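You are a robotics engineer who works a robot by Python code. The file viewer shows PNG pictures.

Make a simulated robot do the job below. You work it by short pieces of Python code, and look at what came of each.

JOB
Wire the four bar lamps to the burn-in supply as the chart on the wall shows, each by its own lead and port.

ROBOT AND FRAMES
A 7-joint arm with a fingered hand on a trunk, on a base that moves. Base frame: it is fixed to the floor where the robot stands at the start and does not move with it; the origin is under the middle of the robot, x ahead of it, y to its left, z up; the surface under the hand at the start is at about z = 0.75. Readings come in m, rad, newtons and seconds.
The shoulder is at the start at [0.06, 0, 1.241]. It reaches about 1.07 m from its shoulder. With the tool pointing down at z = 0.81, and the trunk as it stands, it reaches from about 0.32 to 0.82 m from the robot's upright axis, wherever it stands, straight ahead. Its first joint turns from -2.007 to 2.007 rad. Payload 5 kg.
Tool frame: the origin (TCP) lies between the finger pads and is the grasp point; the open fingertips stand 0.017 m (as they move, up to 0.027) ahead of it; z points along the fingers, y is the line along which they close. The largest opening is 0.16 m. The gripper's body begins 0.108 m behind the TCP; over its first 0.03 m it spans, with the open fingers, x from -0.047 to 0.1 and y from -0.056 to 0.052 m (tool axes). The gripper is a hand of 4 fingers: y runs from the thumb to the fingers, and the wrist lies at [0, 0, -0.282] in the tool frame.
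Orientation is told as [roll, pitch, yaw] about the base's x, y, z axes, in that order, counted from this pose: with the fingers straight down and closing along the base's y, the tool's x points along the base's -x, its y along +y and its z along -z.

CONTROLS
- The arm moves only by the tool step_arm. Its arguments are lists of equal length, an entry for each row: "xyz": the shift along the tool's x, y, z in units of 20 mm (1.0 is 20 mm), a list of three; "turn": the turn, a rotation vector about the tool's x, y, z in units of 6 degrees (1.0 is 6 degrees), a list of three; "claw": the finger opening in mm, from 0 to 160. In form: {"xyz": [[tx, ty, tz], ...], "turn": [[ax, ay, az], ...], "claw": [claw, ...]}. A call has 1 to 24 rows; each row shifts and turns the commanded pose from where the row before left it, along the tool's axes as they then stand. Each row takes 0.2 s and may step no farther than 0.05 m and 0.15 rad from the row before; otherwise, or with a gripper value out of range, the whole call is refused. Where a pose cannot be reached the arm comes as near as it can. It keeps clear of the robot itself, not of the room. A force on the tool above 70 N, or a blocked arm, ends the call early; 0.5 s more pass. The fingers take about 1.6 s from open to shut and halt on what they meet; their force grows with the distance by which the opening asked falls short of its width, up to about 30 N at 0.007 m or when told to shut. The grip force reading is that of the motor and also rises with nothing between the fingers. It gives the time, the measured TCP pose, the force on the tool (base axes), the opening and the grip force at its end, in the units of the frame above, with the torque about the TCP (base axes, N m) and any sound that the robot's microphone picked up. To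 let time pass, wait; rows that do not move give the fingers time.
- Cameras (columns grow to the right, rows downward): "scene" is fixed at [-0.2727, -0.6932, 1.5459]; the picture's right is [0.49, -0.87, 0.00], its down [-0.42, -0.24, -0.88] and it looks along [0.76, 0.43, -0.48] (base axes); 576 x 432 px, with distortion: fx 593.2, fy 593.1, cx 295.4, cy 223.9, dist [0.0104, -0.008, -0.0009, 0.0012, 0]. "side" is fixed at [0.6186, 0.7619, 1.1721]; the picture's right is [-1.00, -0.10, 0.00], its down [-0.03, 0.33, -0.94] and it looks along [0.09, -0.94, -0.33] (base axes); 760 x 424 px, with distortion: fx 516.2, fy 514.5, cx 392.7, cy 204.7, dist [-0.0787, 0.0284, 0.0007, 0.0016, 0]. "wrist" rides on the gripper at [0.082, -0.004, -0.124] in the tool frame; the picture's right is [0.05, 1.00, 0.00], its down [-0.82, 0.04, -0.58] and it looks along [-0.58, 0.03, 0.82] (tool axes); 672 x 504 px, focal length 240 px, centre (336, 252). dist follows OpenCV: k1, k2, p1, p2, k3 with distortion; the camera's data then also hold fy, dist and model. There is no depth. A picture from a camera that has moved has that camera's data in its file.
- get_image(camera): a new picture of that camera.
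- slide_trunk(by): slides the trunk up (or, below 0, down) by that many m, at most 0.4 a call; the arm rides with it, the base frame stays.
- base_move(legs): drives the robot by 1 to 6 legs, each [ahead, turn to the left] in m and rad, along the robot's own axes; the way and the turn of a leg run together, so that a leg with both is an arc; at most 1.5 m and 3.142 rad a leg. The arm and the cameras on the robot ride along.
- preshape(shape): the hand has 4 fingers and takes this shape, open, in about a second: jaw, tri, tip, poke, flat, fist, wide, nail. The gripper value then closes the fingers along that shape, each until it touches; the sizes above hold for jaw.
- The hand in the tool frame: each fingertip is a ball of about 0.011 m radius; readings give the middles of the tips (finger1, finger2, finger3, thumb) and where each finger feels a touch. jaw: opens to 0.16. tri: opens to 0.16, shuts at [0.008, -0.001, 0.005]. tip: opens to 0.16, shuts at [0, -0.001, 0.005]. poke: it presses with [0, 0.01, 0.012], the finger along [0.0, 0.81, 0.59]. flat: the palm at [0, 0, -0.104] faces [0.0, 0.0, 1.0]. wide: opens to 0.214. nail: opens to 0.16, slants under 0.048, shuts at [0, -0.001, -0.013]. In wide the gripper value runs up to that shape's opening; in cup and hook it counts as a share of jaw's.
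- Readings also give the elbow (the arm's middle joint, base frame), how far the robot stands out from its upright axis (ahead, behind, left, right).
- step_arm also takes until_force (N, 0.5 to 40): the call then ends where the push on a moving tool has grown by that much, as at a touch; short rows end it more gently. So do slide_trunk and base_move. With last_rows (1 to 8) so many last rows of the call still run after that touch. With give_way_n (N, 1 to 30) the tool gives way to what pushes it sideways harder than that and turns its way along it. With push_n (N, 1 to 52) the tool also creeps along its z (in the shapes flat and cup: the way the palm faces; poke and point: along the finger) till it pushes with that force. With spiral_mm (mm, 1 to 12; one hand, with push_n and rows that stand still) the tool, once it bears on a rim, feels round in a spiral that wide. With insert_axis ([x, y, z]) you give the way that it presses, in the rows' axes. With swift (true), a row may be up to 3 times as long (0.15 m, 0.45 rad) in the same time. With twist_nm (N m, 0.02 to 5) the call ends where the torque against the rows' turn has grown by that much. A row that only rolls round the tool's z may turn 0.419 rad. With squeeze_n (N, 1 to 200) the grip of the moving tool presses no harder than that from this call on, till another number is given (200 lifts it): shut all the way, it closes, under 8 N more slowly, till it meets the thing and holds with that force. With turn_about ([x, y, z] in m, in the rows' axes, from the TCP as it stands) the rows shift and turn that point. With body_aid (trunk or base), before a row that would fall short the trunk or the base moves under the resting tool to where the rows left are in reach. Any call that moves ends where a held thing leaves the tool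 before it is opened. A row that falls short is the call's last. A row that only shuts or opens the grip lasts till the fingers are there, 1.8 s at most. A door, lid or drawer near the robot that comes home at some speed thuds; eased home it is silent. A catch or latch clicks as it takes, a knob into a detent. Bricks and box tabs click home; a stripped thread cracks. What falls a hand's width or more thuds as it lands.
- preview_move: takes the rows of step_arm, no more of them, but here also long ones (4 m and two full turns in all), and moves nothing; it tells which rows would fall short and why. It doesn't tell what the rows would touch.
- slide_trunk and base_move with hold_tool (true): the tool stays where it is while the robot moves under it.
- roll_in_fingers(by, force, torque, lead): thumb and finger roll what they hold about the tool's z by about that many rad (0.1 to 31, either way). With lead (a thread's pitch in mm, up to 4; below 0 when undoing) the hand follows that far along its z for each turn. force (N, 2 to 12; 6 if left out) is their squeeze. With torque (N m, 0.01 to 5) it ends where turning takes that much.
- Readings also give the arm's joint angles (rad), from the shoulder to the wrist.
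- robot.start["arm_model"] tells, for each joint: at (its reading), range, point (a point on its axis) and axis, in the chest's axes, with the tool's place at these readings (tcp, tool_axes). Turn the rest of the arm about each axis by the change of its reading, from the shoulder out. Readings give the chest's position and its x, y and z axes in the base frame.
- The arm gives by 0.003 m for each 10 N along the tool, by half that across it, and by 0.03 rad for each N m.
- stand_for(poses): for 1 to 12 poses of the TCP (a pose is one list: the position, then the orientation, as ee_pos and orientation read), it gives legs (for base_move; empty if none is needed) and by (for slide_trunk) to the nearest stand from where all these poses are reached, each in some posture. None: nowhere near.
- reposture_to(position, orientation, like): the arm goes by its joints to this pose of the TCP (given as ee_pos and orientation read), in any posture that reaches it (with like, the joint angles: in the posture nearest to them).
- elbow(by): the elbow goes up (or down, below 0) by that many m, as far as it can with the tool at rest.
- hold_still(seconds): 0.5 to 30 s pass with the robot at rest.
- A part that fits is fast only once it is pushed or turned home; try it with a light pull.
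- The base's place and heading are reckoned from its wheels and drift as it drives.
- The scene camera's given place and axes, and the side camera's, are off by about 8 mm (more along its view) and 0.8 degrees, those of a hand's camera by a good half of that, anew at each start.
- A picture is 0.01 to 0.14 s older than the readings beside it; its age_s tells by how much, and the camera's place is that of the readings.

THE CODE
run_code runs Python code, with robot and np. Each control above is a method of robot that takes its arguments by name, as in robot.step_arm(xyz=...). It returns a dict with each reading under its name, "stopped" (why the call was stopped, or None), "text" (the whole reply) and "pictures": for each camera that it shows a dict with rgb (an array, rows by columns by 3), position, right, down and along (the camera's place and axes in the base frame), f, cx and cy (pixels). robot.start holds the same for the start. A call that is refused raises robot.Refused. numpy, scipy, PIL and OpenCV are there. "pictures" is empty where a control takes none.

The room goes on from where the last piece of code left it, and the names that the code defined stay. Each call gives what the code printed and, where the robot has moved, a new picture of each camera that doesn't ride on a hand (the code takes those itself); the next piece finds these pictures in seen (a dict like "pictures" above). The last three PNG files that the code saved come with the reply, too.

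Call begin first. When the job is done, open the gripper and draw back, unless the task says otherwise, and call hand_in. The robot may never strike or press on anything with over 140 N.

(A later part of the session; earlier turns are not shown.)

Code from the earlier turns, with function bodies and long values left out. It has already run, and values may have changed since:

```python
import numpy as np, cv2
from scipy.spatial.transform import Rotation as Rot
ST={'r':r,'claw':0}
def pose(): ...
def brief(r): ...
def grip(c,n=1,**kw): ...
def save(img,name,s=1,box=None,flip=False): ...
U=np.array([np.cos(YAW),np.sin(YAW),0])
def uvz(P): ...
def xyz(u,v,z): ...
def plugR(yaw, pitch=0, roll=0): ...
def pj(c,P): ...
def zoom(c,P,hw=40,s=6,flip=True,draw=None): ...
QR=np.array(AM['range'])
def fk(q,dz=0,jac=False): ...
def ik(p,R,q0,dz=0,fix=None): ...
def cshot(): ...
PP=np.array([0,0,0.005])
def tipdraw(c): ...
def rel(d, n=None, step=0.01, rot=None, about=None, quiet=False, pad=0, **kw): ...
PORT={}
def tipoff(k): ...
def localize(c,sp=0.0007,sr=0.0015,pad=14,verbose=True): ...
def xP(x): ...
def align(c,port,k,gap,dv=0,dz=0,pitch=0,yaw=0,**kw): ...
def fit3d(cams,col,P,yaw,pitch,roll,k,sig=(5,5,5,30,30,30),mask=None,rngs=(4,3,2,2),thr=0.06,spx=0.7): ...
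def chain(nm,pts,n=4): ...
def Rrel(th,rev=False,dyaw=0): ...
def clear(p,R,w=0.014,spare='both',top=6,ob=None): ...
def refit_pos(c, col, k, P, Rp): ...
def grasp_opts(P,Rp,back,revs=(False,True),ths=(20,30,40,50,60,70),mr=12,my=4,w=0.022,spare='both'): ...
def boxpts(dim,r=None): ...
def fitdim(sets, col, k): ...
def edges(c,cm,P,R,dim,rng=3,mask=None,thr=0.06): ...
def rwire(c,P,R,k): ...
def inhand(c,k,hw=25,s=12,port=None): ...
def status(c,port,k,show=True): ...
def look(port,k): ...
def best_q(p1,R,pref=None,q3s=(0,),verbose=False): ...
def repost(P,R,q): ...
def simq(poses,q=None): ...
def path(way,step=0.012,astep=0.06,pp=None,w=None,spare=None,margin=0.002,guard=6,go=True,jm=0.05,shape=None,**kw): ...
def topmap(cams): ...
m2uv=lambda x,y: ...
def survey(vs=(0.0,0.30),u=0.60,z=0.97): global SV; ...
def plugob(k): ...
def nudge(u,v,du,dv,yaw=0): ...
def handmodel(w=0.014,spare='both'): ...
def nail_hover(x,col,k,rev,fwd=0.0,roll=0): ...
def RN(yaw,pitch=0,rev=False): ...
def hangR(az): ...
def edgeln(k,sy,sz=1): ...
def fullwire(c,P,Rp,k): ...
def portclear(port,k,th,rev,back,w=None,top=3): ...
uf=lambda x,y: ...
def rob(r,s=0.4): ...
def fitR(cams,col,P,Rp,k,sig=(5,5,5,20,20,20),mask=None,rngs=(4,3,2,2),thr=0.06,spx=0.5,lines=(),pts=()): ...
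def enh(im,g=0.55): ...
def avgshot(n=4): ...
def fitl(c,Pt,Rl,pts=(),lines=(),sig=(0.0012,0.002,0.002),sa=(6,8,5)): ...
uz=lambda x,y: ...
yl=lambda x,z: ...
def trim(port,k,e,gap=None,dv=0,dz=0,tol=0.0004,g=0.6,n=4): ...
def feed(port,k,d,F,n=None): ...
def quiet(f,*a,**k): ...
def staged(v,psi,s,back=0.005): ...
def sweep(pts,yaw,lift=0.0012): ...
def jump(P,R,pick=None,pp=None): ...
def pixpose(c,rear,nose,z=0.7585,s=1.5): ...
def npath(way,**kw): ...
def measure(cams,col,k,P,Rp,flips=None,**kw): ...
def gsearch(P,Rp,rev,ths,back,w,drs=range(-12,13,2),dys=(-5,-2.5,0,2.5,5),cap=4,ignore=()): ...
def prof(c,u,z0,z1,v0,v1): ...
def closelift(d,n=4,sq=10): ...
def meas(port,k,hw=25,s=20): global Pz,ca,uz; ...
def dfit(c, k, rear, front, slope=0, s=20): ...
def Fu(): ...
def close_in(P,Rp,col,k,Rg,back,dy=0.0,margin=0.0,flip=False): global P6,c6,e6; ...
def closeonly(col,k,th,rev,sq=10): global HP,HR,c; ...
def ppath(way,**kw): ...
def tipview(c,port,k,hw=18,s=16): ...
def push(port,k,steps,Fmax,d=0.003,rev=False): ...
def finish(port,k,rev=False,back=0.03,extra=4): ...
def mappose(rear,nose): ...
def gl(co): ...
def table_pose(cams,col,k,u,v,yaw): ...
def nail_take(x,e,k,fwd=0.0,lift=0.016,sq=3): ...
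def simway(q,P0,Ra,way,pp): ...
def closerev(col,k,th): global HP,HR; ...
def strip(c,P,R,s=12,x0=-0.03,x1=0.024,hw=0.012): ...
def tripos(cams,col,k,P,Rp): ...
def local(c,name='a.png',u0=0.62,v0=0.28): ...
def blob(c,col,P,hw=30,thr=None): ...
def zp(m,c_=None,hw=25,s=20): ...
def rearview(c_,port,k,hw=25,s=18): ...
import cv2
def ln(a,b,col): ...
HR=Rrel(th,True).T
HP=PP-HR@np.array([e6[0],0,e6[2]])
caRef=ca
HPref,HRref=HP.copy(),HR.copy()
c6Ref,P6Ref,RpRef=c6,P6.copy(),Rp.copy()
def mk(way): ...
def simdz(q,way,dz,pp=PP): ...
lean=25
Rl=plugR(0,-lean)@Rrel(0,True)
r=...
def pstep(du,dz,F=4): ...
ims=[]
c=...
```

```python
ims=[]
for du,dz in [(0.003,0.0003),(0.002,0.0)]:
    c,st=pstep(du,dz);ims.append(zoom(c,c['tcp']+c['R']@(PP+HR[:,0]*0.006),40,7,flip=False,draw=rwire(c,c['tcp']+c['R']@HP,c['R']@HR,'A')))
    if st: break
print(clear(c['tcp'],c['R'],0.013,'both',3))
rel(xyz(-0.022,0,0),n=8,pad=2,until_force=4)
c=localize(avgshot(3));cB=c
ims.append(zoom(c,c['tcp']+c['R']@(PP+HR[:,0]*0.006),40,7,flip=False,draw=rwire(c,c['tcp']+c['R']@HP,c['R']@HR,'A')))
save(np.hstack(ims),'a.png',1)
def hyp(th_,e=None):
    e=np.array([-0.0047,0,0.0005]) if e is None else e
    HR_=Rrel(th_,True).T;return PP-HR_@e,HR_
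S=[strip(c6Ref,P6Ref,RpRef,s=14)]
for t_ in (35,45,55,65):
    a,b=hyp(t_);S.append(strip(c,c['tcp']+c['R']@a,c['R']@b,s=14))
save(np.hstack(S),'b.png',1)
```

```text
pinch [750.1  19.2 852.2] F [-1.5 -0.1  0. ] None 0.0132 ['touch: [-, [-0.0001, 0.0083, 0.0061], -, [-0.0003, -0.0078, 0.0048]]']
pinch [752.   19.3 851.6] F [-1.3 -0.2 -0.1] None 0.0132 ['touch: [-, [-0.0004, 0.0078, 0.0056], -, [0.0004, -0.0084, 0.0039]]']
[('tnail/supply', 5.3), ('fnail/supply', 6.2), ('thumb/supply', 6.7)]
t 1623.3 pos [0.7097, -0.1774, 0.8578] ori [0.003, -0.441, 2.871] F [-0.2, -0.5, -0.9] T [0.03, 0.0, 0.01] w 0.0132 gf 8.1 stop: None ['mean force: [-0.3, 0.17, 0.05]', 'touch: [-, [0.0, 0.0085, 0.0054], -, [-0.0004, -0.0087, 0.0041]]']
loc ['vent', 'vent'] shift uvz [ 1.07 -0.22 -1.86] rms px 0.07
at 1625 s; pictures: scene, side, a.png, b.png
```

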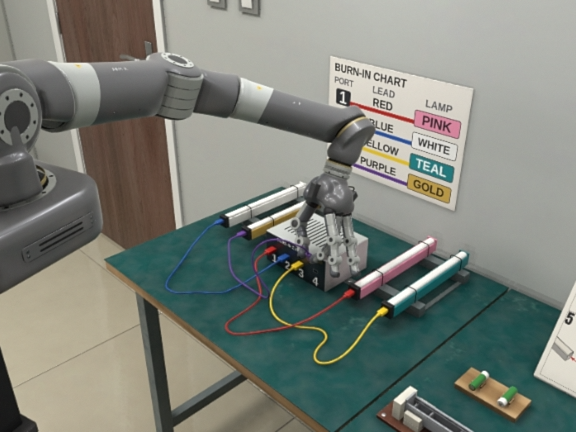

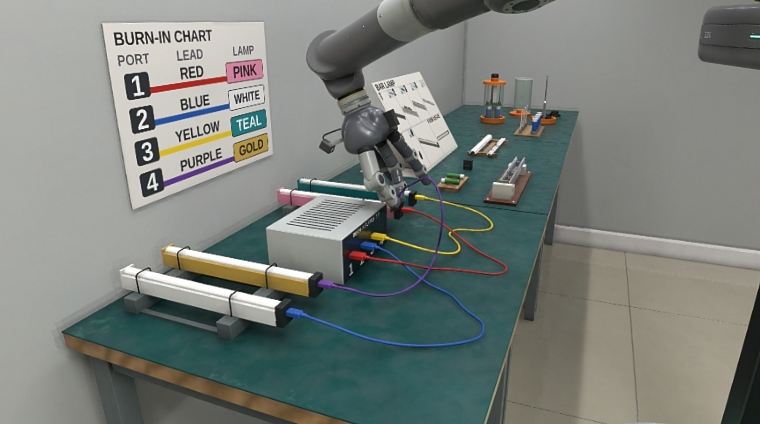

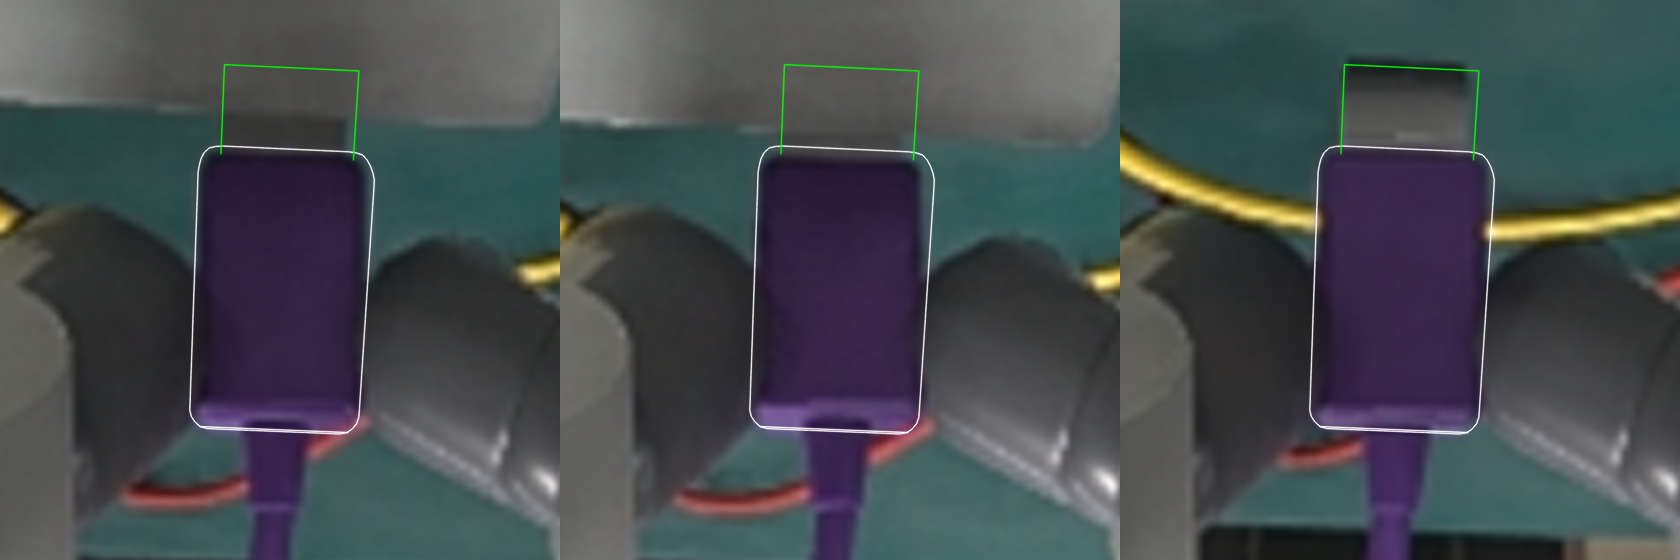

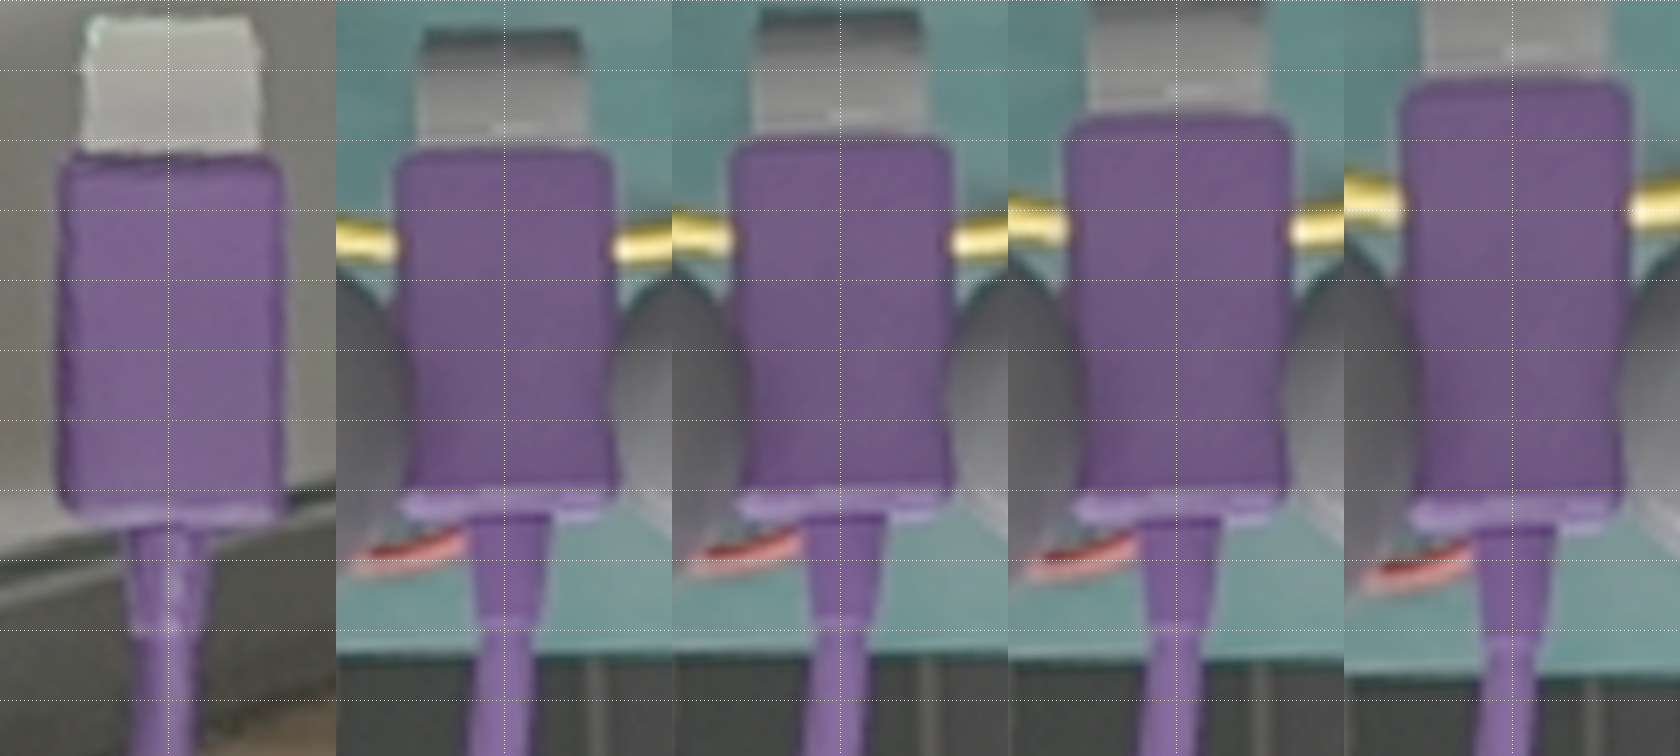

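```python
HP,HR=hyp(44)
lean=15;Rl=plugR(0,-lean)@Rrel(0,True)
c=localize(cshot(),verbose=False);off=c['tcp']-np.array(ST['r']['ee_pos'])
path([(xyz(0.734,0.02,0.8495)-off,Rl)],guard=3,step=0.005)
grip(0,2)
c,st=pstep(0.002,0)
CS=[]
for i in range(10):
    c,st=pstep(0.002,0.0002);CS.append(c)
    if st or uvz(c['tcp']+c['R']@PP)[0]>0.7505: break
print(clear(c['tcp'],c['R'],0.013,'both',3))
save(np.hstack([zoom(c,c['tcp']+c['R']@(PP+HR[:,0]*0.006),40,7,flip=False,draw=rwire(c,c['tcp']+c['R']@HP,c['R']@HR,'A')) for c in (CS[0],CS[len(CS)//2],CS[-1])]),'a.png',1)
```

```text
rows 3 least clearance ('thumb/supply', 18.1, 3) joint margin (0.97, 6) q end [-0.3  1.7 -1.3  1.2 -1.2 -1.8 -1.6]
t 1626.3 pos [0.711, -0.178, 0.855] ori [0.006, -0.258, 2.871] F [0.2, -0.7, 0.0] T [-0.02, 0.0, 0.01] w 0.0132 gf 8.0 stop: None ['touch: [-, [-0.0002, 0.0076, 0.0062], -, [0.0001, -0.0082, 0.0042]]']
   q [-0.309, 1.723, -1.309, 1.203, -1.122, -1.785, -1.635]
pinch [736.   18.8 850. ] F [ 0.1 -0.4 -0.3] None 0.0132 ['touch: [-, [-0.0002, 0.0078, 0.0065], -, [-0.0002, -0.0083, 0.0039]]']
pinch [737.9  19.8 849.6] F [ 0.4  0.3 -0. ] None 0.0132 ['touch: [-, [0.0002, 0.0078, 0.0061], -, [-0.0001, -0.0083, 0.0041]]']
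pinch [740.1  19.6 850.5] F [-0.2  0.1  0.3] None 0.0132 ['touch: [-, [-0.0003, 0.0084, 0.0058], -, [-0.0002, -0.0081, 0.0034]]']
pinch [742.   19.7 851.1] F [-0.1  0.2 -0.3] None 0.0132 ['touch: [-, [0.0, 0.008, 0.0059], -, [0.0003, -0.0088, 0.004]]']
pinch [744.4  20.2 850.9] F [-0.5 -0.4  0.2] None 0.0132 ['touch: [-, [0.0003, 0.0077, 0.0064], -, [0.0003, -0.0082, 0.0038]]']
pinch [745.   19.4 850.9] F [-0.9  0.1  0.1] None 0.0132 ['touch: [-, [-0.0001, 0.008, 0.0054], -, [-0.0001, -0.0085, 0.0036]]']
pinch [746.9  19.6 850.7] F [-1.  -0.1  0.4] None 0.0122 ['touch: [-, [-0.0007, 0.0087, 0.0064], -, [-0.0001, -0.0068, 0.0043]]']
pinch [748.5  20.3 850.7] F [-1.7 -0.3  0.1] None 0.0122 ['touch: [-, [-0.0007, 0.0086, 0.0059], -, [-0.0006, -0.0067, 0.0034]]']
pinch [750.6  20.2 851.8] F [-1.2 -0.1 -0.2] None 0.0115 ['touch: [-, [-0.001, 0.0091, 0.0059], -, [0.0003, -0.0072, 0.0039]]']
[('tnail/supply', 4.4), ('fnail/supply', 5.6), ('thumb/supply', 7.4)]
at 1640 s; pictures: scene, side, a.png
```

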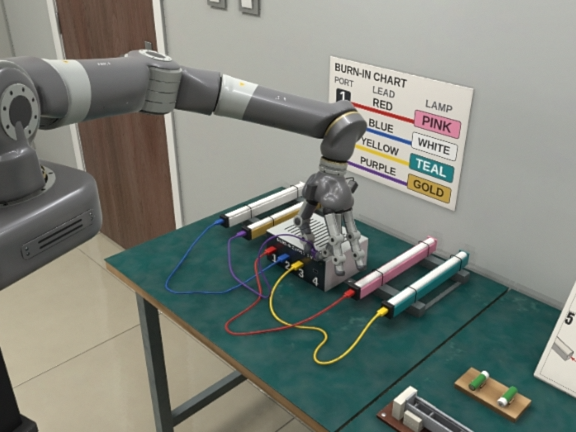

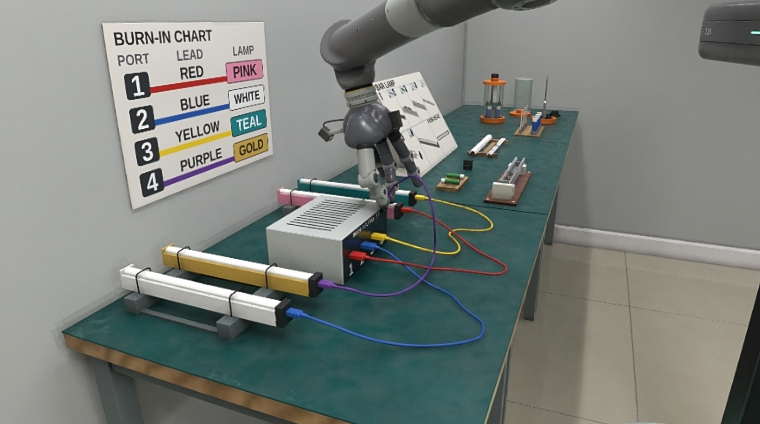

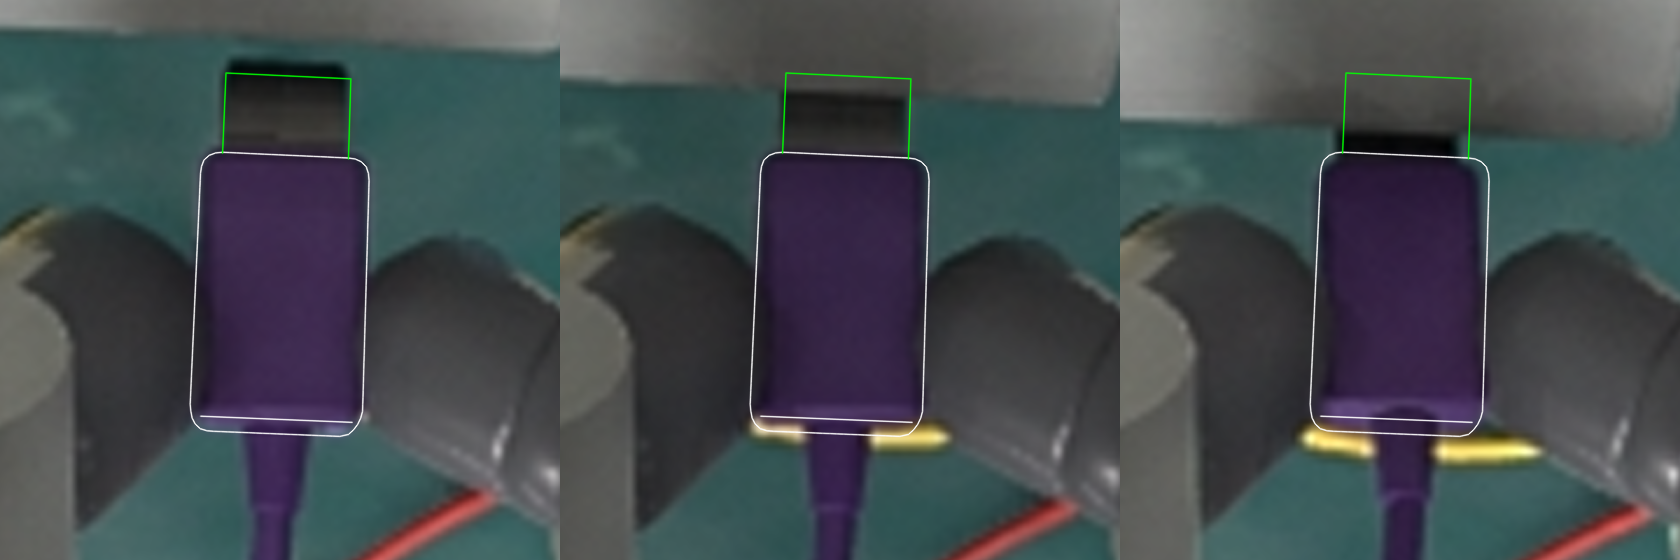

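```python
print(ST['r']['fingertips'])
rel(xyz(-0.02,0,0),n=8,pad=2,until_force=4)
print(ST['r']['fingertips'])
c=localize(avgshot(3));cB2=c
a,b=hyp(54)
save(np.hstack([enh(zoom(c,c['tcp']+c['R']@(PP+HR[:,0]*0.006),44,8,flip=False,draw=d_),0.7) for d_ in (rwire(c,c['tcp']+c['R']@a,c['R']@b,'A')+tipdraw(c),None)]),'a.png',1)
S=[strip(c6Ref,P6Ref,RpRef,s=14)]
for t_ in (45,50,55,60):
    a,b=hyp(t_);S.append(strip(c,c['tcp']+c['R']@a,c['R']@b,s=14))
save(np.hstack(S),'b.png',1)
```

```text
[[0.03, 0.1084, -0.001], [0.0006, 0.0167, 0.0062], [-0.0302, 0.0982, 0.0039], [0.0001, -0.0179, 0.0049]]
t 1642.5 pos [0.7082, -0.1772, 0.8552] ori [-0.001, -0.256, 2.871] F [0.3, 0.3, 0.4] T [0.02, 0.03, 0.03] w 0.0114 gf 8.1 stop: None ['mean force: [-0.19, 0.07, 0.0]', 'touch: [-, [0.0002, 0.0089, 0.0065], -, [-0.0003, -0.0067, 0.0035]]']
[[0.03, 0.1084, -0.001], [0.0006, 0.0167, 0.0062], [-0.0302, 0.0982, 0.0039], [0.0001, -0.0179, 0.0049]]
loc ['vent', 'vent'] shift uvz [ 2.3  -0.14 -0.29] rms px 0.05
at 1644 s; pictures: scene, side, a.png, b.png
```

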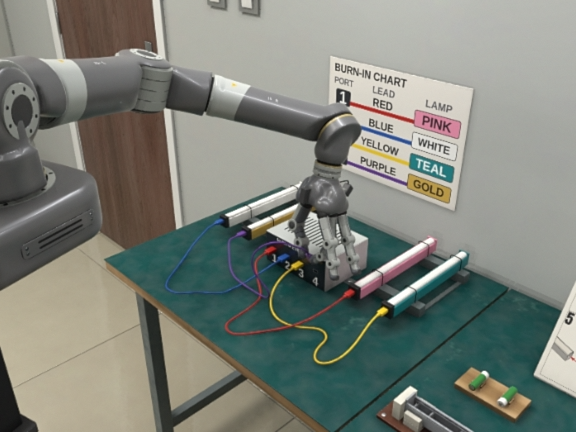

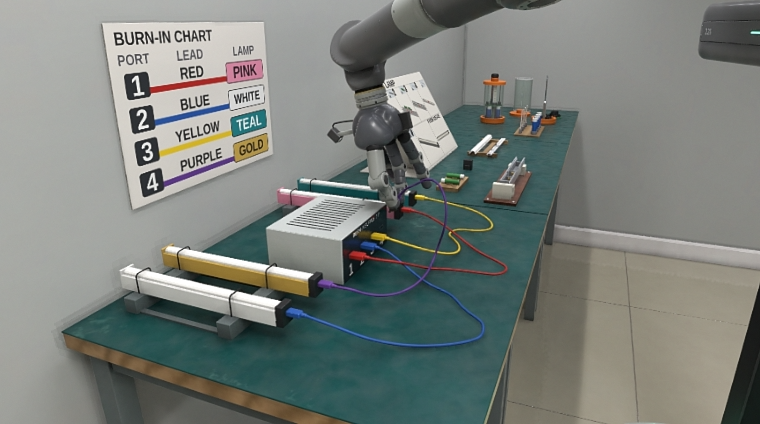

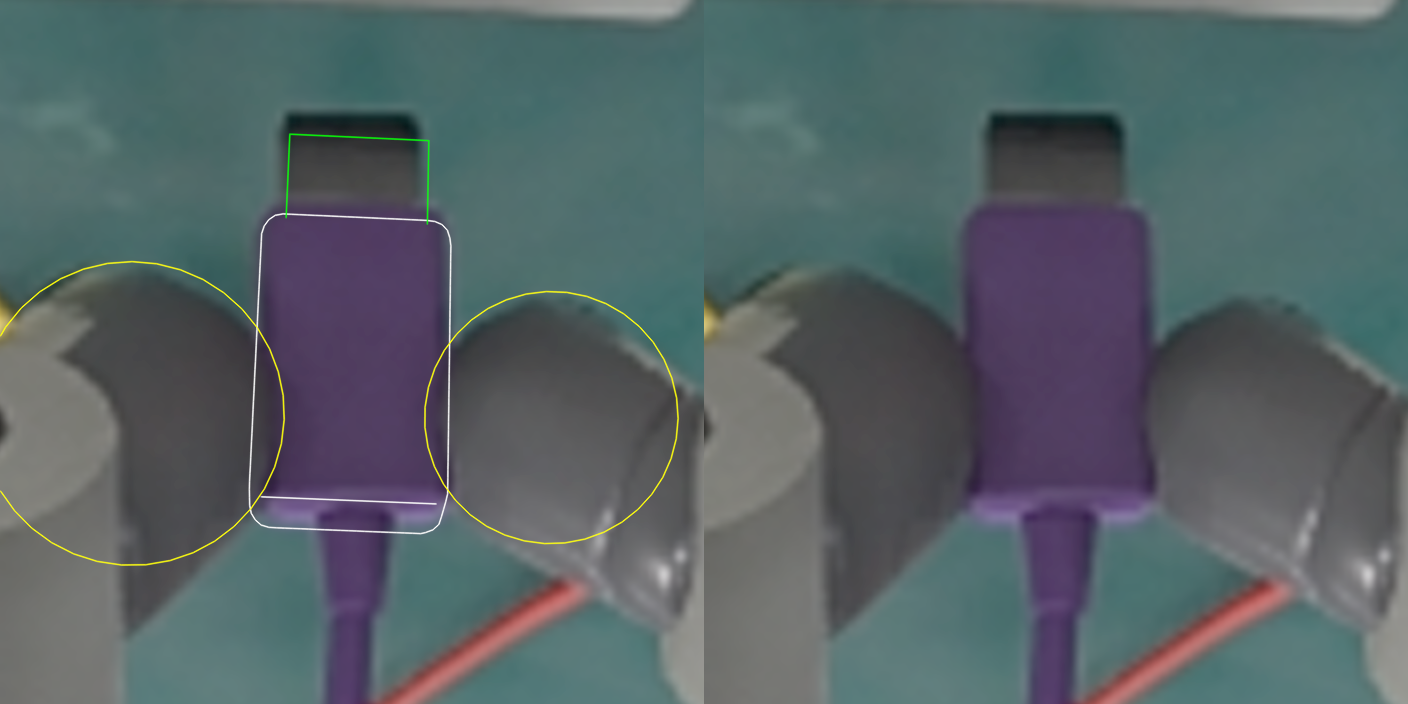

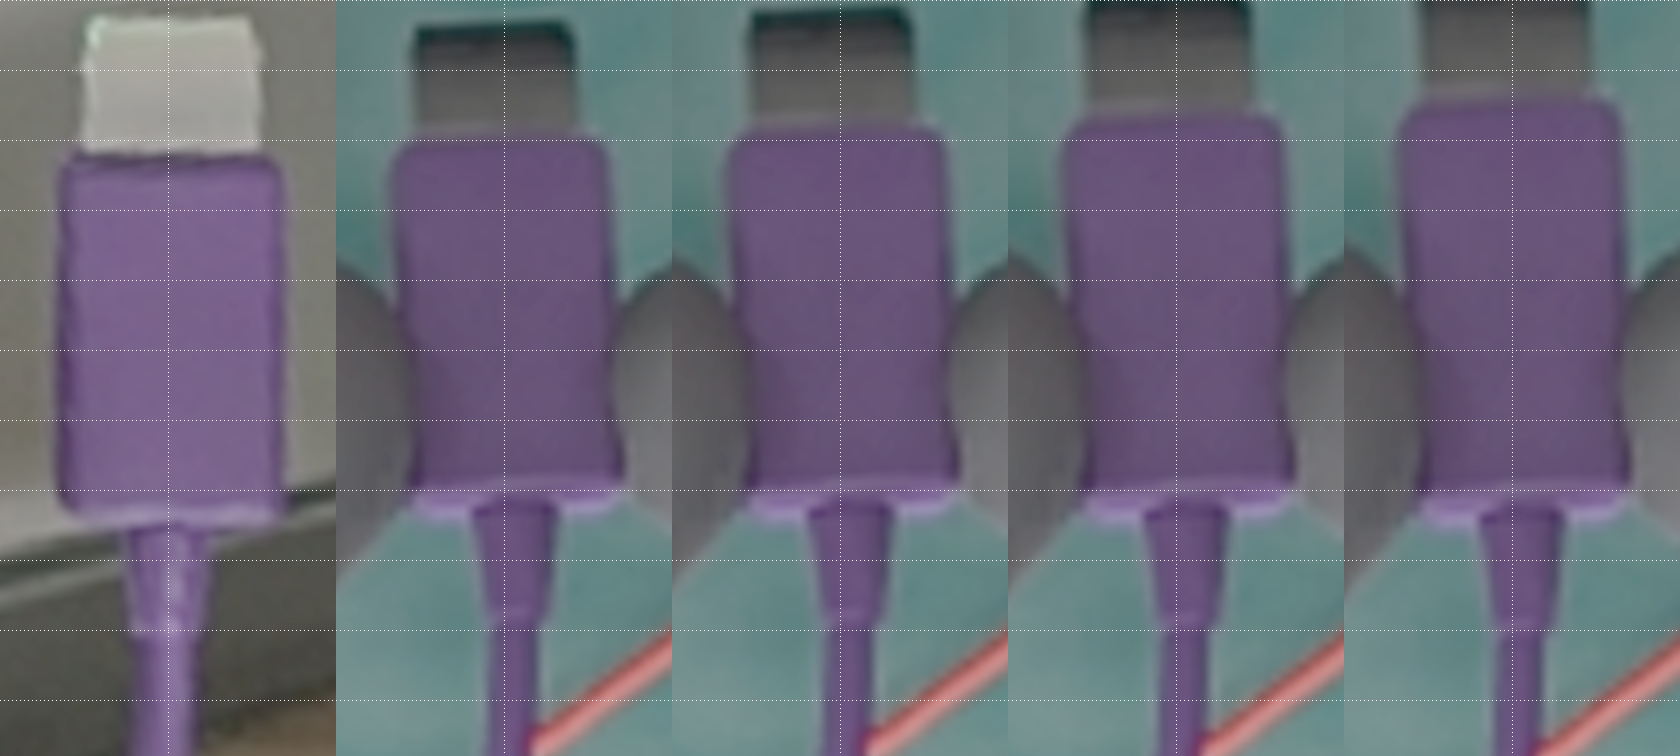

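```python
r=grip(0,3,squeeze_n=14);brief(r)
HP,HR=hyp(51,np.array([-0.0054,0,0.0005]))
for t_ in (48,51,54):
    a,b=hyp(t_,np.array([-0.0054,0,0.0005]))
    for gap in (0.02,0.005,-0.008):
        R_=plugR(0)@b.T;Pc=PORT['p4']-U*(gap+0.021);p_=Pc-R_@a
        print(t_,gap,clear(p_,R_,0.012,'both',5))
c=avgshot(3)
save(np.hstack([strip(cB2,cB2['tcp']+cB2['R']@HP,cB2['R']@HR,s=16),strip(c,c['tcp']+c['R']@HP,c['R']@HR,s=16)]),'b.png',1)
ppath([((0.70,0.02,0.86),0,-45),((0.675,0.024,0.845),0,-10),((0.685,0.0257,0.82),0,0),((0.705,0.0257,0.7975),0,0)],go=False)
```

```text
t 1644.9 pos [0.7081, -0.1774, 0.8552] ori [-0.001, -0.256, 2.871] F [0.1, 0.9, -0.5] T [-0.01, 0.0, 0.01] w 0.0116 gf 14.0 stop: None ['mean force: [0.16, 0.1, -0.39]', 'touch: [-, [0.0009, 0.0082, 0.0055], -, [0.0005, -0.0079, 0.0038]]']
48 0.02 [('f1in/pink_plug', 8.0), ('f1in/pink_boot', 10.1), ('f3in/table', 12.1), ('thumb/p3_boot', 13.4), ('tnail/p3_plug', 15.1)]
48 0.005 [('f1in/pink_cap', 5.2), ('thumb/p3_boot', 5.3), ('thumb/p3_plug', 5.6), ('f1in/pink_top', 6.1), ('f1in/pink', 7.1)]
48 -0.008 [('f1in/pink_top', -1.4), ('f1in/pink_cap', -1.4), ('thumb/p3_plug', -0.8), ('thumb/p3_boot', 2.6), ('f1in/pink', 2.6)]
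51 0.02 [('f1in/pink_plug', 9.2), ('f1in/pink_boot', 11.2), ('f3in/table', 11.3), ('thumb/p3_boot', 13.6), ('tnail/p3_plug', 15.0)]
51 0.005 [('thumb/p3_boot', 5.3), ('thumb/p3_plug', 5.8), ('f1in/pink_cap', 6.7), ('f1in/pink_top', 7.0), ('f1in/pink', 8.3)]
51 -0.008 [('thumb/p3_plug', -0.9), ('f1in/pink_top', -0.1), ('f1in/pink_cap', -0.1), ('thumb/p3_boot', 2.0), ('tnail/supply', 2.8)]
54 0.02 [('f1in/pink_plug', 10.4), ('f3in/table', 10.6), ('f1in/pink_boot', 12.2), ('thumb/p3_boot', 13.7), ('tnail/p3_plug', 14.9)]
54 0.005 [('thumb/p3_boot', 5.3), ('thumb/p3_plug', 5.9), ('f1in/pink_top', 7.9), ('f1in/pink_cap', 7.9), ('f1in/pink', 9.6)]
54 -0.008 [('thumb/p3_plug', -1.0), ('f1in/pink_top', 1.1), ('f1in/pink_cap', 1.1), ('thumb/p3_boot', 1.4), ('tnail/supply', 2.7)]
rows 24 least clearance ('f3in/table', 13.5, 24) joint margin (0.24, 7) q end [-0.9  2.  -0.9  2.1  0.5 -1.2 -2.8]
at 1646 s; pictures: scene, side, b.png
```

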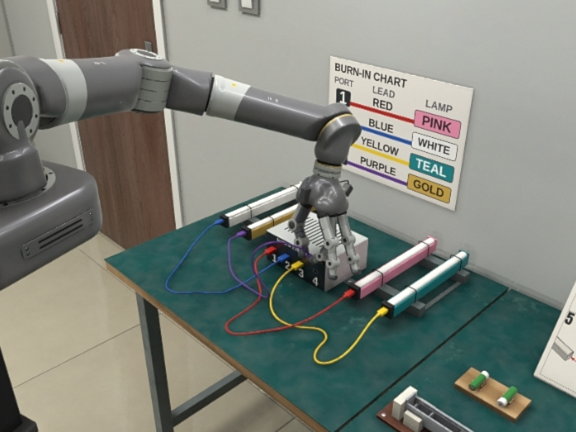

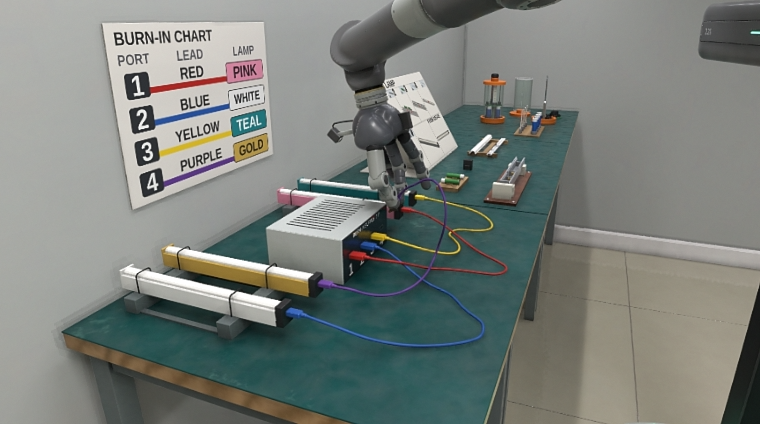

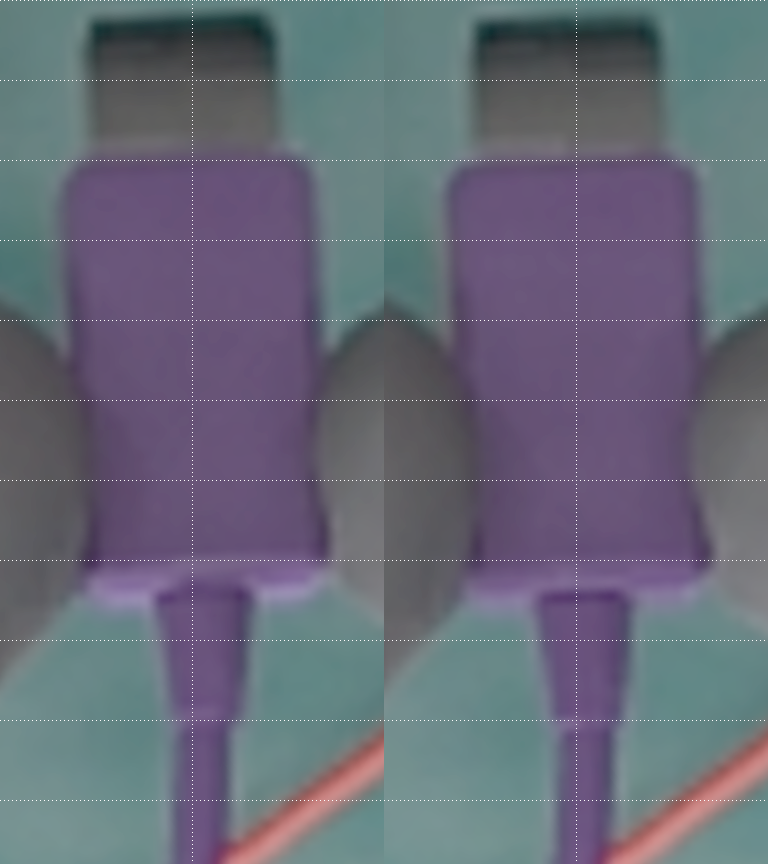

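```python
c_a=localize(avgshot(2))
ppath([((0.70,0.02,0.86),0,-45),((0.68,0.024,0.85),0,-20)],guard=4)
c_b=localize(avgshot(2))
ppath([((0.68,0.0257,0.84),0,0)],guard=4)
c_c=localize(avgshot(2))
save(c_c['rgb'],'a.png',2);save(c_b['rgb'],'b.png',2)
print(ST['r']['fingertips'])
```

```text
loc ['vent', 'vent'] shift uvz [ 2.29 -0.1  -0.27] rms px 0.05
rows 15 least clearance ('f1in/pink_top', 26.5, 1) joint margin (0.41, 4) q end [-0.8  1.8 -1.1  2.2 -0.2 -1.4 -2.5]
t 1650.9 pos [0.656, -0.1573, 0.8602] ori [0.003, 0.538, 2.866] F [-0.3, 0.5, 0.4] T [-0.01, 0.0, 0.01] w 0.0118 gf 13.8 stop: None ['touch: [-, [-0.0009, 0.0077, 0.0056], -, [0.0007, -0.0086, 0.0043]]']
   q [-0.841, 1.81, -1.129, 2.15, -0.201, -1.372, -2.489]
loc ['d4', 'p4', 't', 't', 't', 't', 't', 'vent', 'vent', 'vent'] shift uvz [ 0.17  0.19 -0.41] rms px 0.53
rows 6 least clearance ('tnail/p3_boot', 53.6, 6) joint margin (0.29, 7) q end [-1.   2.  -0.9  2.2  0.5 -1.3 -2.7]
t 1654.3 pos [0.6535, -0.1551, 0.8411] ori [0.003, 0.894, 2.878] F [0.6, -0.8, 0.3] T [-0.04, -0.02, 0.02] w 0.0118 gf 13.9 stop: None ['touch: [-, [-0.0002, 0.008, 0.0058], -, [-0.0007, -0.0082, 0.0039]]']
   q [-0.859, 1.827, -0.845, 2.196, 0.463, -1.339, -2.92]
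loc ['d1', 'd4', 'p4', 't', 't', 't', 't', 't', 'vent', 'vent', 'vent'] shift uvz [ 0.73 -0.46  1.16] rms px 0.35
[[0.0306, 0.108, -0.0006], [-0.0004, 0.0158, 0.0065], [-0.0298, 0.0943, 0.0037], [0.0003, -0.0172, 0.0042]]
at 1655 s; pictures: scene, side, a.png, b.png
```

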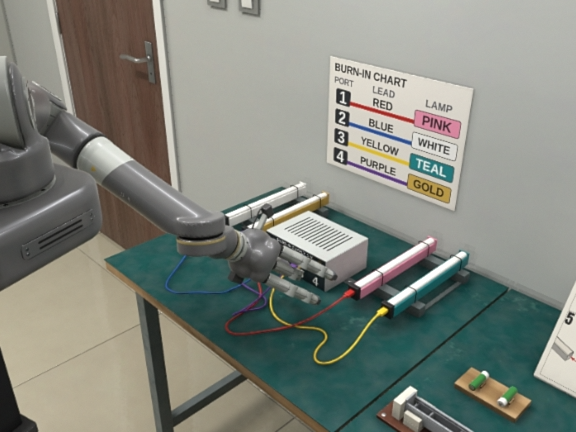

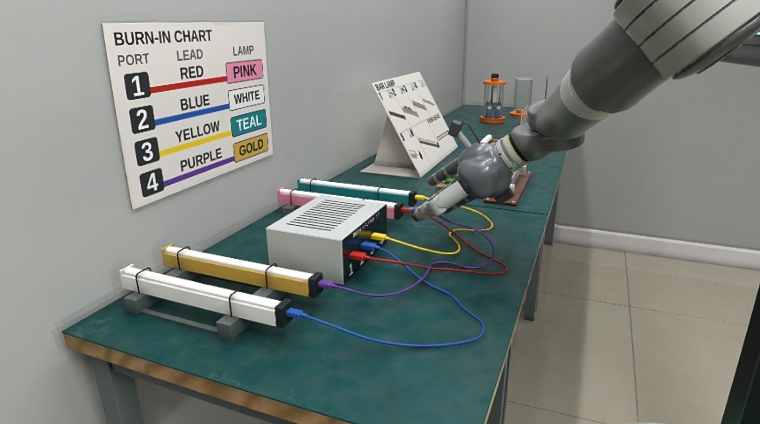

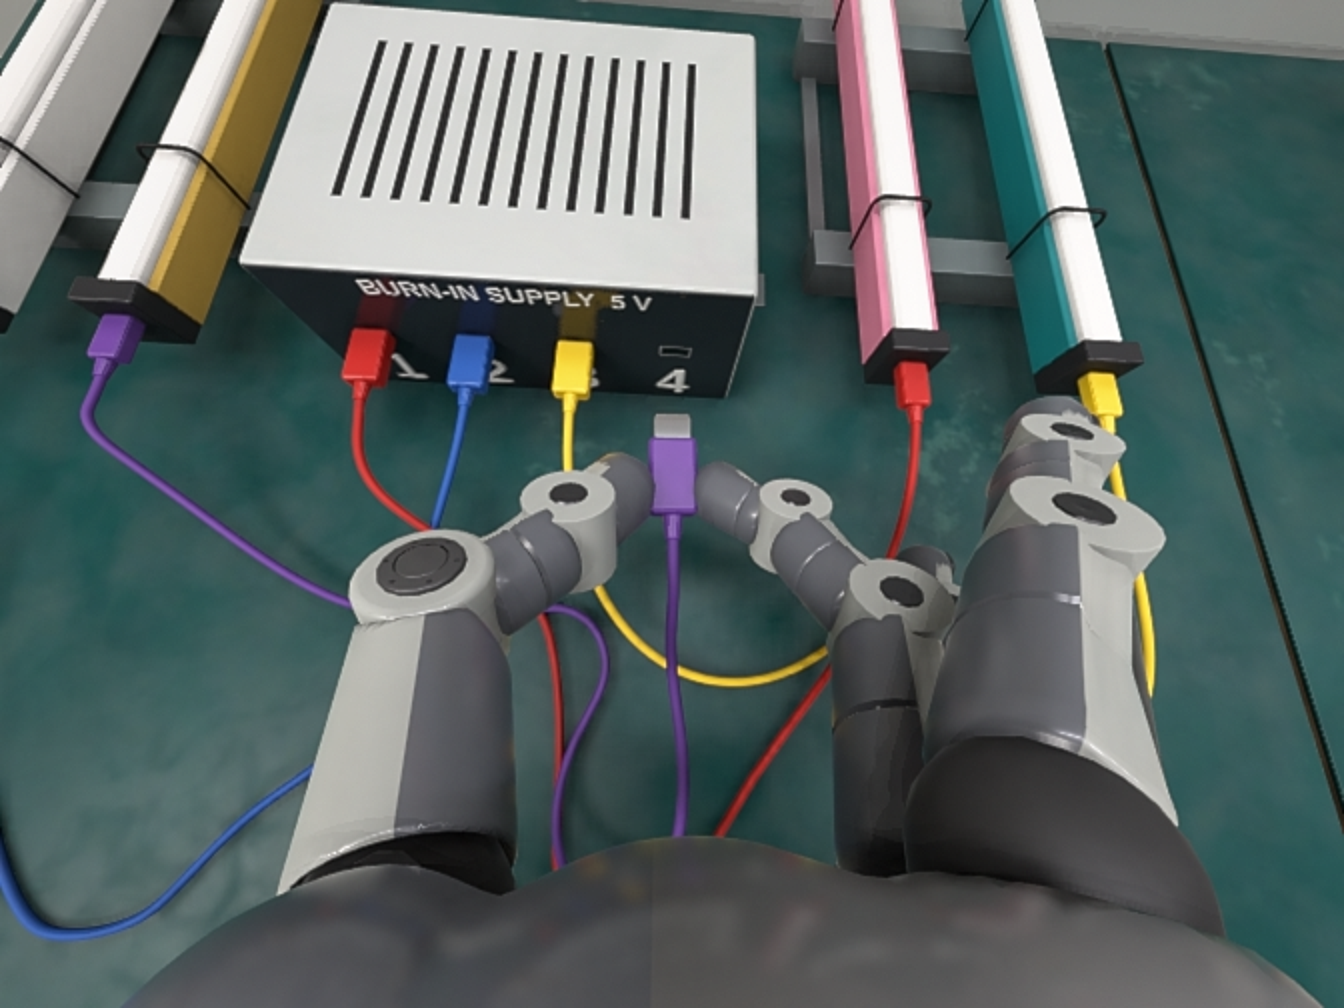

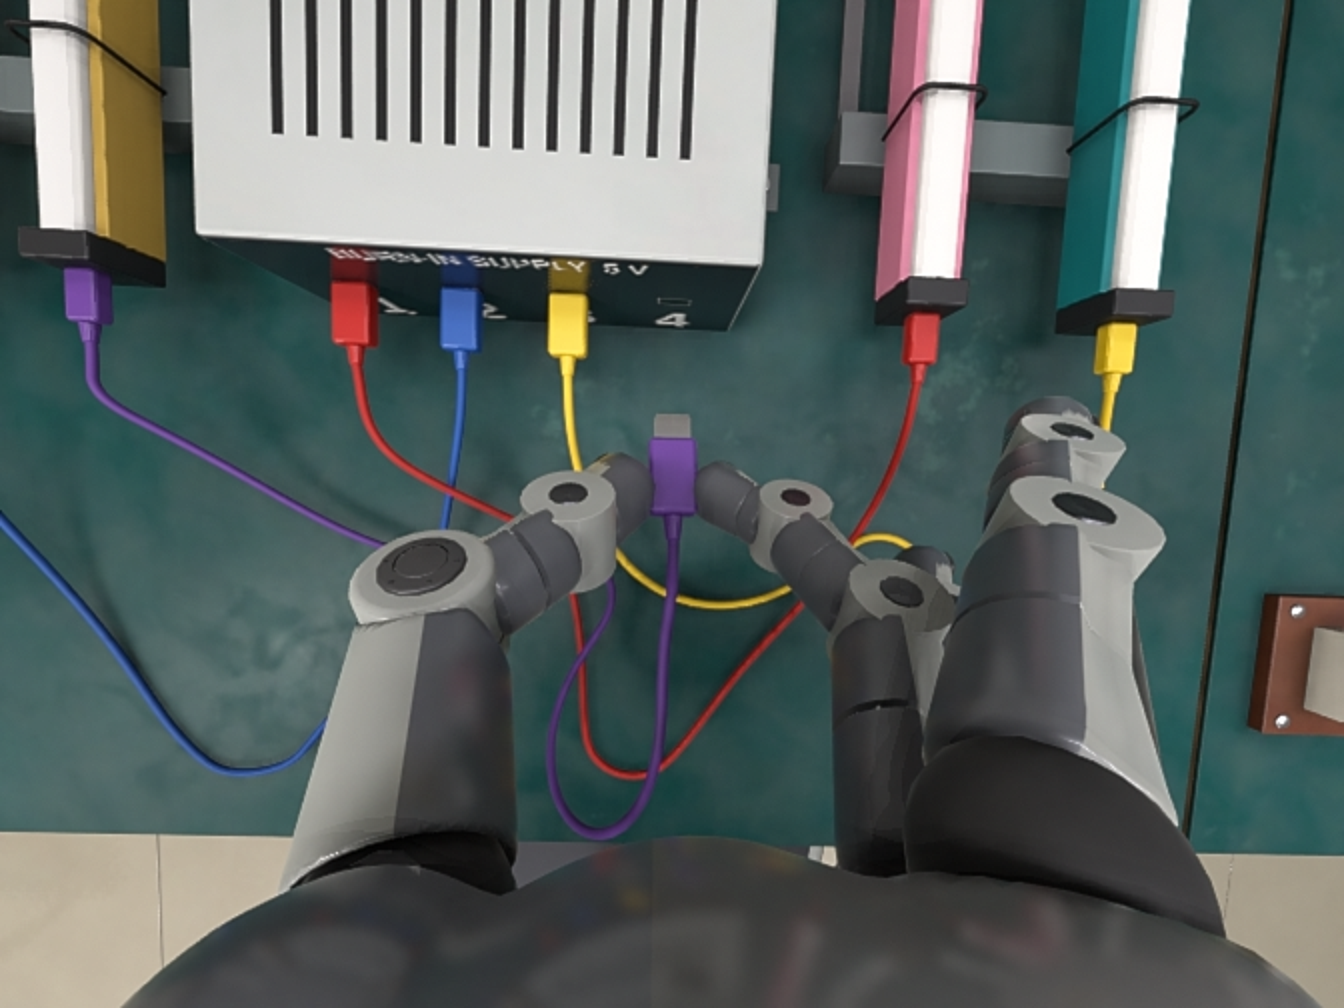

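```python
print(ST['r']['chest position'],QR[6])
def curve(c,pts):
    pts=np.array(pts,float)/2-0.25;t=np.r_[0,np.cumsum(np.linalg.norm(np.diff(pts,axis=0),axis=1))]
    from scipy.interpolate import PchipInterpolator as PI
    return PI(t,pts)(np.linspace(0,t[-1],200))
cb=curve(c_b,[(918,368),(911,410),(893,468),(858,538),(800,605),(730,685),(665,765)])
L=[]
for uv in [(915,415),(915,450),(910,500),(893,555),(828,672),(770,760),(722,832)]:
    uv=np.array(uv)/2-0.25;d=c_c['along']+(uv[0]-c_c['cx'])/c_c['f']*c_c['right']+(uv[1]-c_c['cy'])/c_c['f']*c_c['down']
    zs=np.arange(0.75,0.81,0.0005);Ps=c_c['position']+d*((zs-c_c['position'][2])/d[2])[:,None]
    q=pj(c_b,Ps);ds=np.min(np.linalg.norm(q[:,None]-cb[None],axis=2),1);i=ds.argmin();L.append(Ps[i]);print((uvz(Ps[i])*1000).round(0),ds[i].round(1),ds[[0,-1]].round(1))
for gap in (0.03,0.01,-0.008):
    R_=plugR(0)@HR.T;p_=PORT['p4']-U*(gap+0.021)-R_@HP
    print(gap,[(nm,(uvz(p_+R_@s[:3])*1000).round(0).tolist()) for nm,s in handmodel(0.012,'both') if nm=='f3in'][::2])
sc=robot.get_image(camera='scene')['pictures']['scene']
im=cv2.resize(sc['rgb'][240:380,220:420],None,fx=6,fy=6,interpolation=cv2.INTER_CUBIC);save(im,'a.png',1)
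```

```text
[0.0881, 0.0, 1.3113] [-3.002  3.002]
[732. -86. 794.] 0.0 [11.1  0.8]
[717. -87. 789.] 0.0 [0.9 0.5]
[ 703. -100.  758.] 0.0 [0.5 1.5]
[667. -73. 788.] 0.1 [2.2 1.8]
[617. -50. 765.] 0.2 [1.4 6.1]
[578. -26. 750.] 0.3 [0.3 7.3]
[549.  -4. 751.] 0.6 [0.7 7.3]
0.03 [('f3in', [682.0, -68.0, 773.0]), ('f3in', [668.0, -62.0, 784.0]), ('f3in', [662.0, -59.0, 789.0]), ('f3in', [641.0, -48.0, 806.0]), ('f3in', [631.0, -42.0, 815.0]), ('f3in', [608.0, -24.0, 833.0]), ('f3in', [687.0, -76.0, 762.0])]
0.01 [('f3in', [702.0, -68.0, 773.0]), ('f3in', [688.0, -62.0, 784.0]), ('f3in', [682.0, -59.0, 789.0]), ('f3in', [661.0, -48.0, 806.0]), ('f3in', [651.0, -42.0, 815.0]), ('f3in', [628.0, -24.0, 833.0]), ('f3in', [707.0, -76.0, 762.0])]
-0.008 [('f3in', [720.0, -68.0, 773.0]), ('f3in', [706.0, -62.0, 784.0]), ('f3in', [700.0, -59.0, 789.0]), ('f3in', [679.0, -48.0, 806.0]), ('f3in', [669.0, -42.0, 815.0]), ('f3in', [646.0, -24.0, 833.0]), ('f3in', [725.0, -76.0, 762.0])]
at 1655 s; pictures: a.png
```

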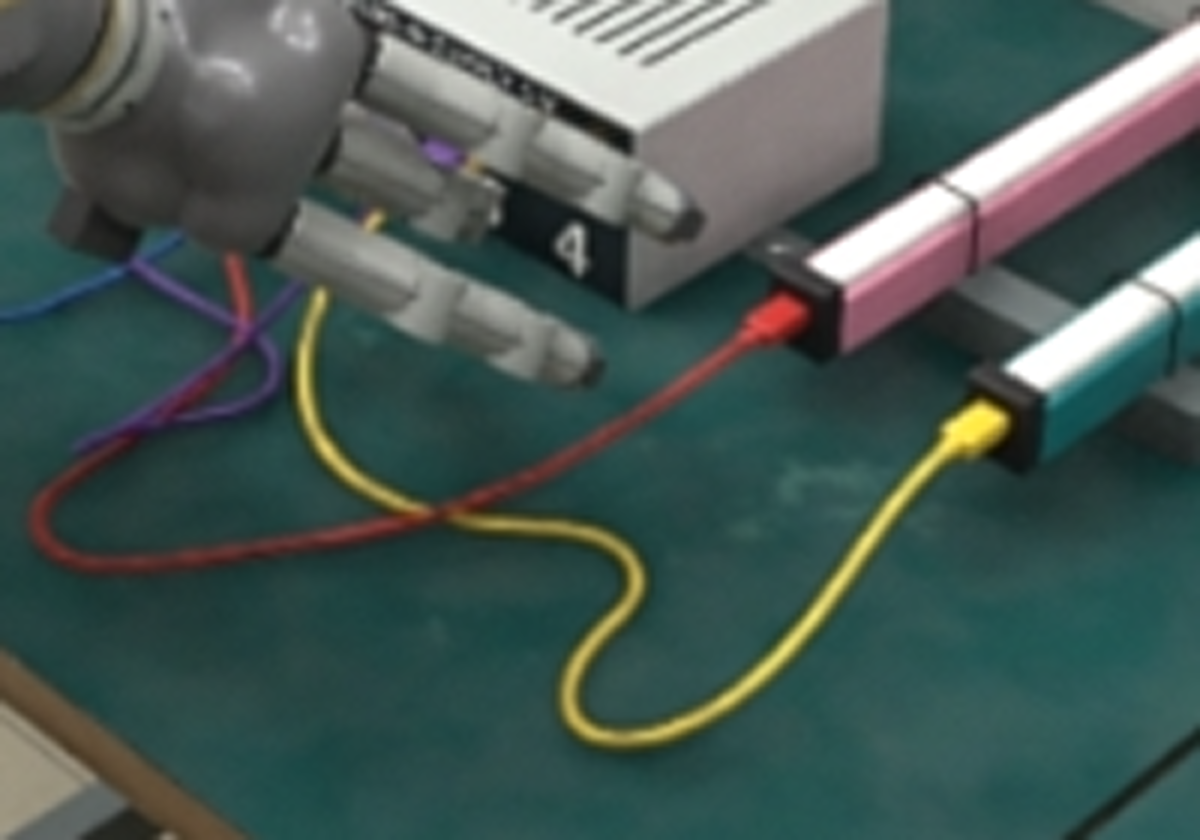

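```python
r=grip(0,2);q=np.array(r['joint angles']);print(q,r['elbow'],r["joints allow a turn about the tool's z of"])
p,R=pose();a,Ra=fk(q);print((a-p)*1000,Rot.from_matrix(Ra@R.T).as_rotvec(degrees=True))
R_=plugR(0)@HR.T
for nm,p_,RR_ in [('now',p,R),('end',PORT['p4']-U*0.013-R_@HP,R_)]:
  for dz in (0,-0.1):
    for q3 in (-0.6,-0.85,-1.1,-1.4):
        q0=q.copy();q0[2]=q3;qq=ik(p_,RR_,q0,dz,fix=2)
        if qq is not None: print(nm,dz,qq.round(2),fk(qq,dz,True)[3][3].round(2))
```

```text
[-0.859  1.827 -0.845  2.196  0.461 -1.339 -2.918] [0.4122, 0.26, 1.188] [6.283, 0.0]
[-0.3057  1.1885  0.7938] [0.0188 0.0098 0.1667]
now 0 [-0.45  1.47 -0.6   2.19  0.43 -1.38 -3.49] [0.51 0.15 1.32]
now 0 [-0.87  1.84 -0.85  2.19  0.46 -1.33 -2.9 ] [0.41 0.26 1.18]
now -0.1 [-0.35  1.11 -0.6   2.38  0.25 -1.3  -3.69] [0.49 0.1  1.35]
now -0.1 [-0.65  1.37 -0.85  2.38  0.25 -1.36 -3.25] [0.47 0.21 1.26]
now -0.1 [-1.06  1.97 -1.1   2.37  0.31 -1.48 -2.45] [0.35 0.29 1.04]
end 0 [-0.37  1.53 -0.6   1.95  0.35 -1.2  -3.56] [0.52 0.12 1.29]
end 0 [-0.69  1.81 -0.85  1.95  0.37 -1.18 -3.08] [0.45 0.21 1.19]
end 0 [-1.18  2.45 -1.1   1.95  0.37 -1.12 -2.19] [0.27 0.2  1.  ]
end -0.1 [-0.32  1.23 -0.6   2.15  0.2  -1.16 -3.68] [0.51 0.1  1.31]
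end -0.1 [-0.59  1.47 -0.85  2.15  0.19 -1.21 -3.25] [0.49 0.19 1.23]
end -0.1 [-0.89  1.9  -1.1   2.15  0.23 -1.3  -2.63] [0.4  0.26 1.07]
at 1656 s; pictures: scene, side
```

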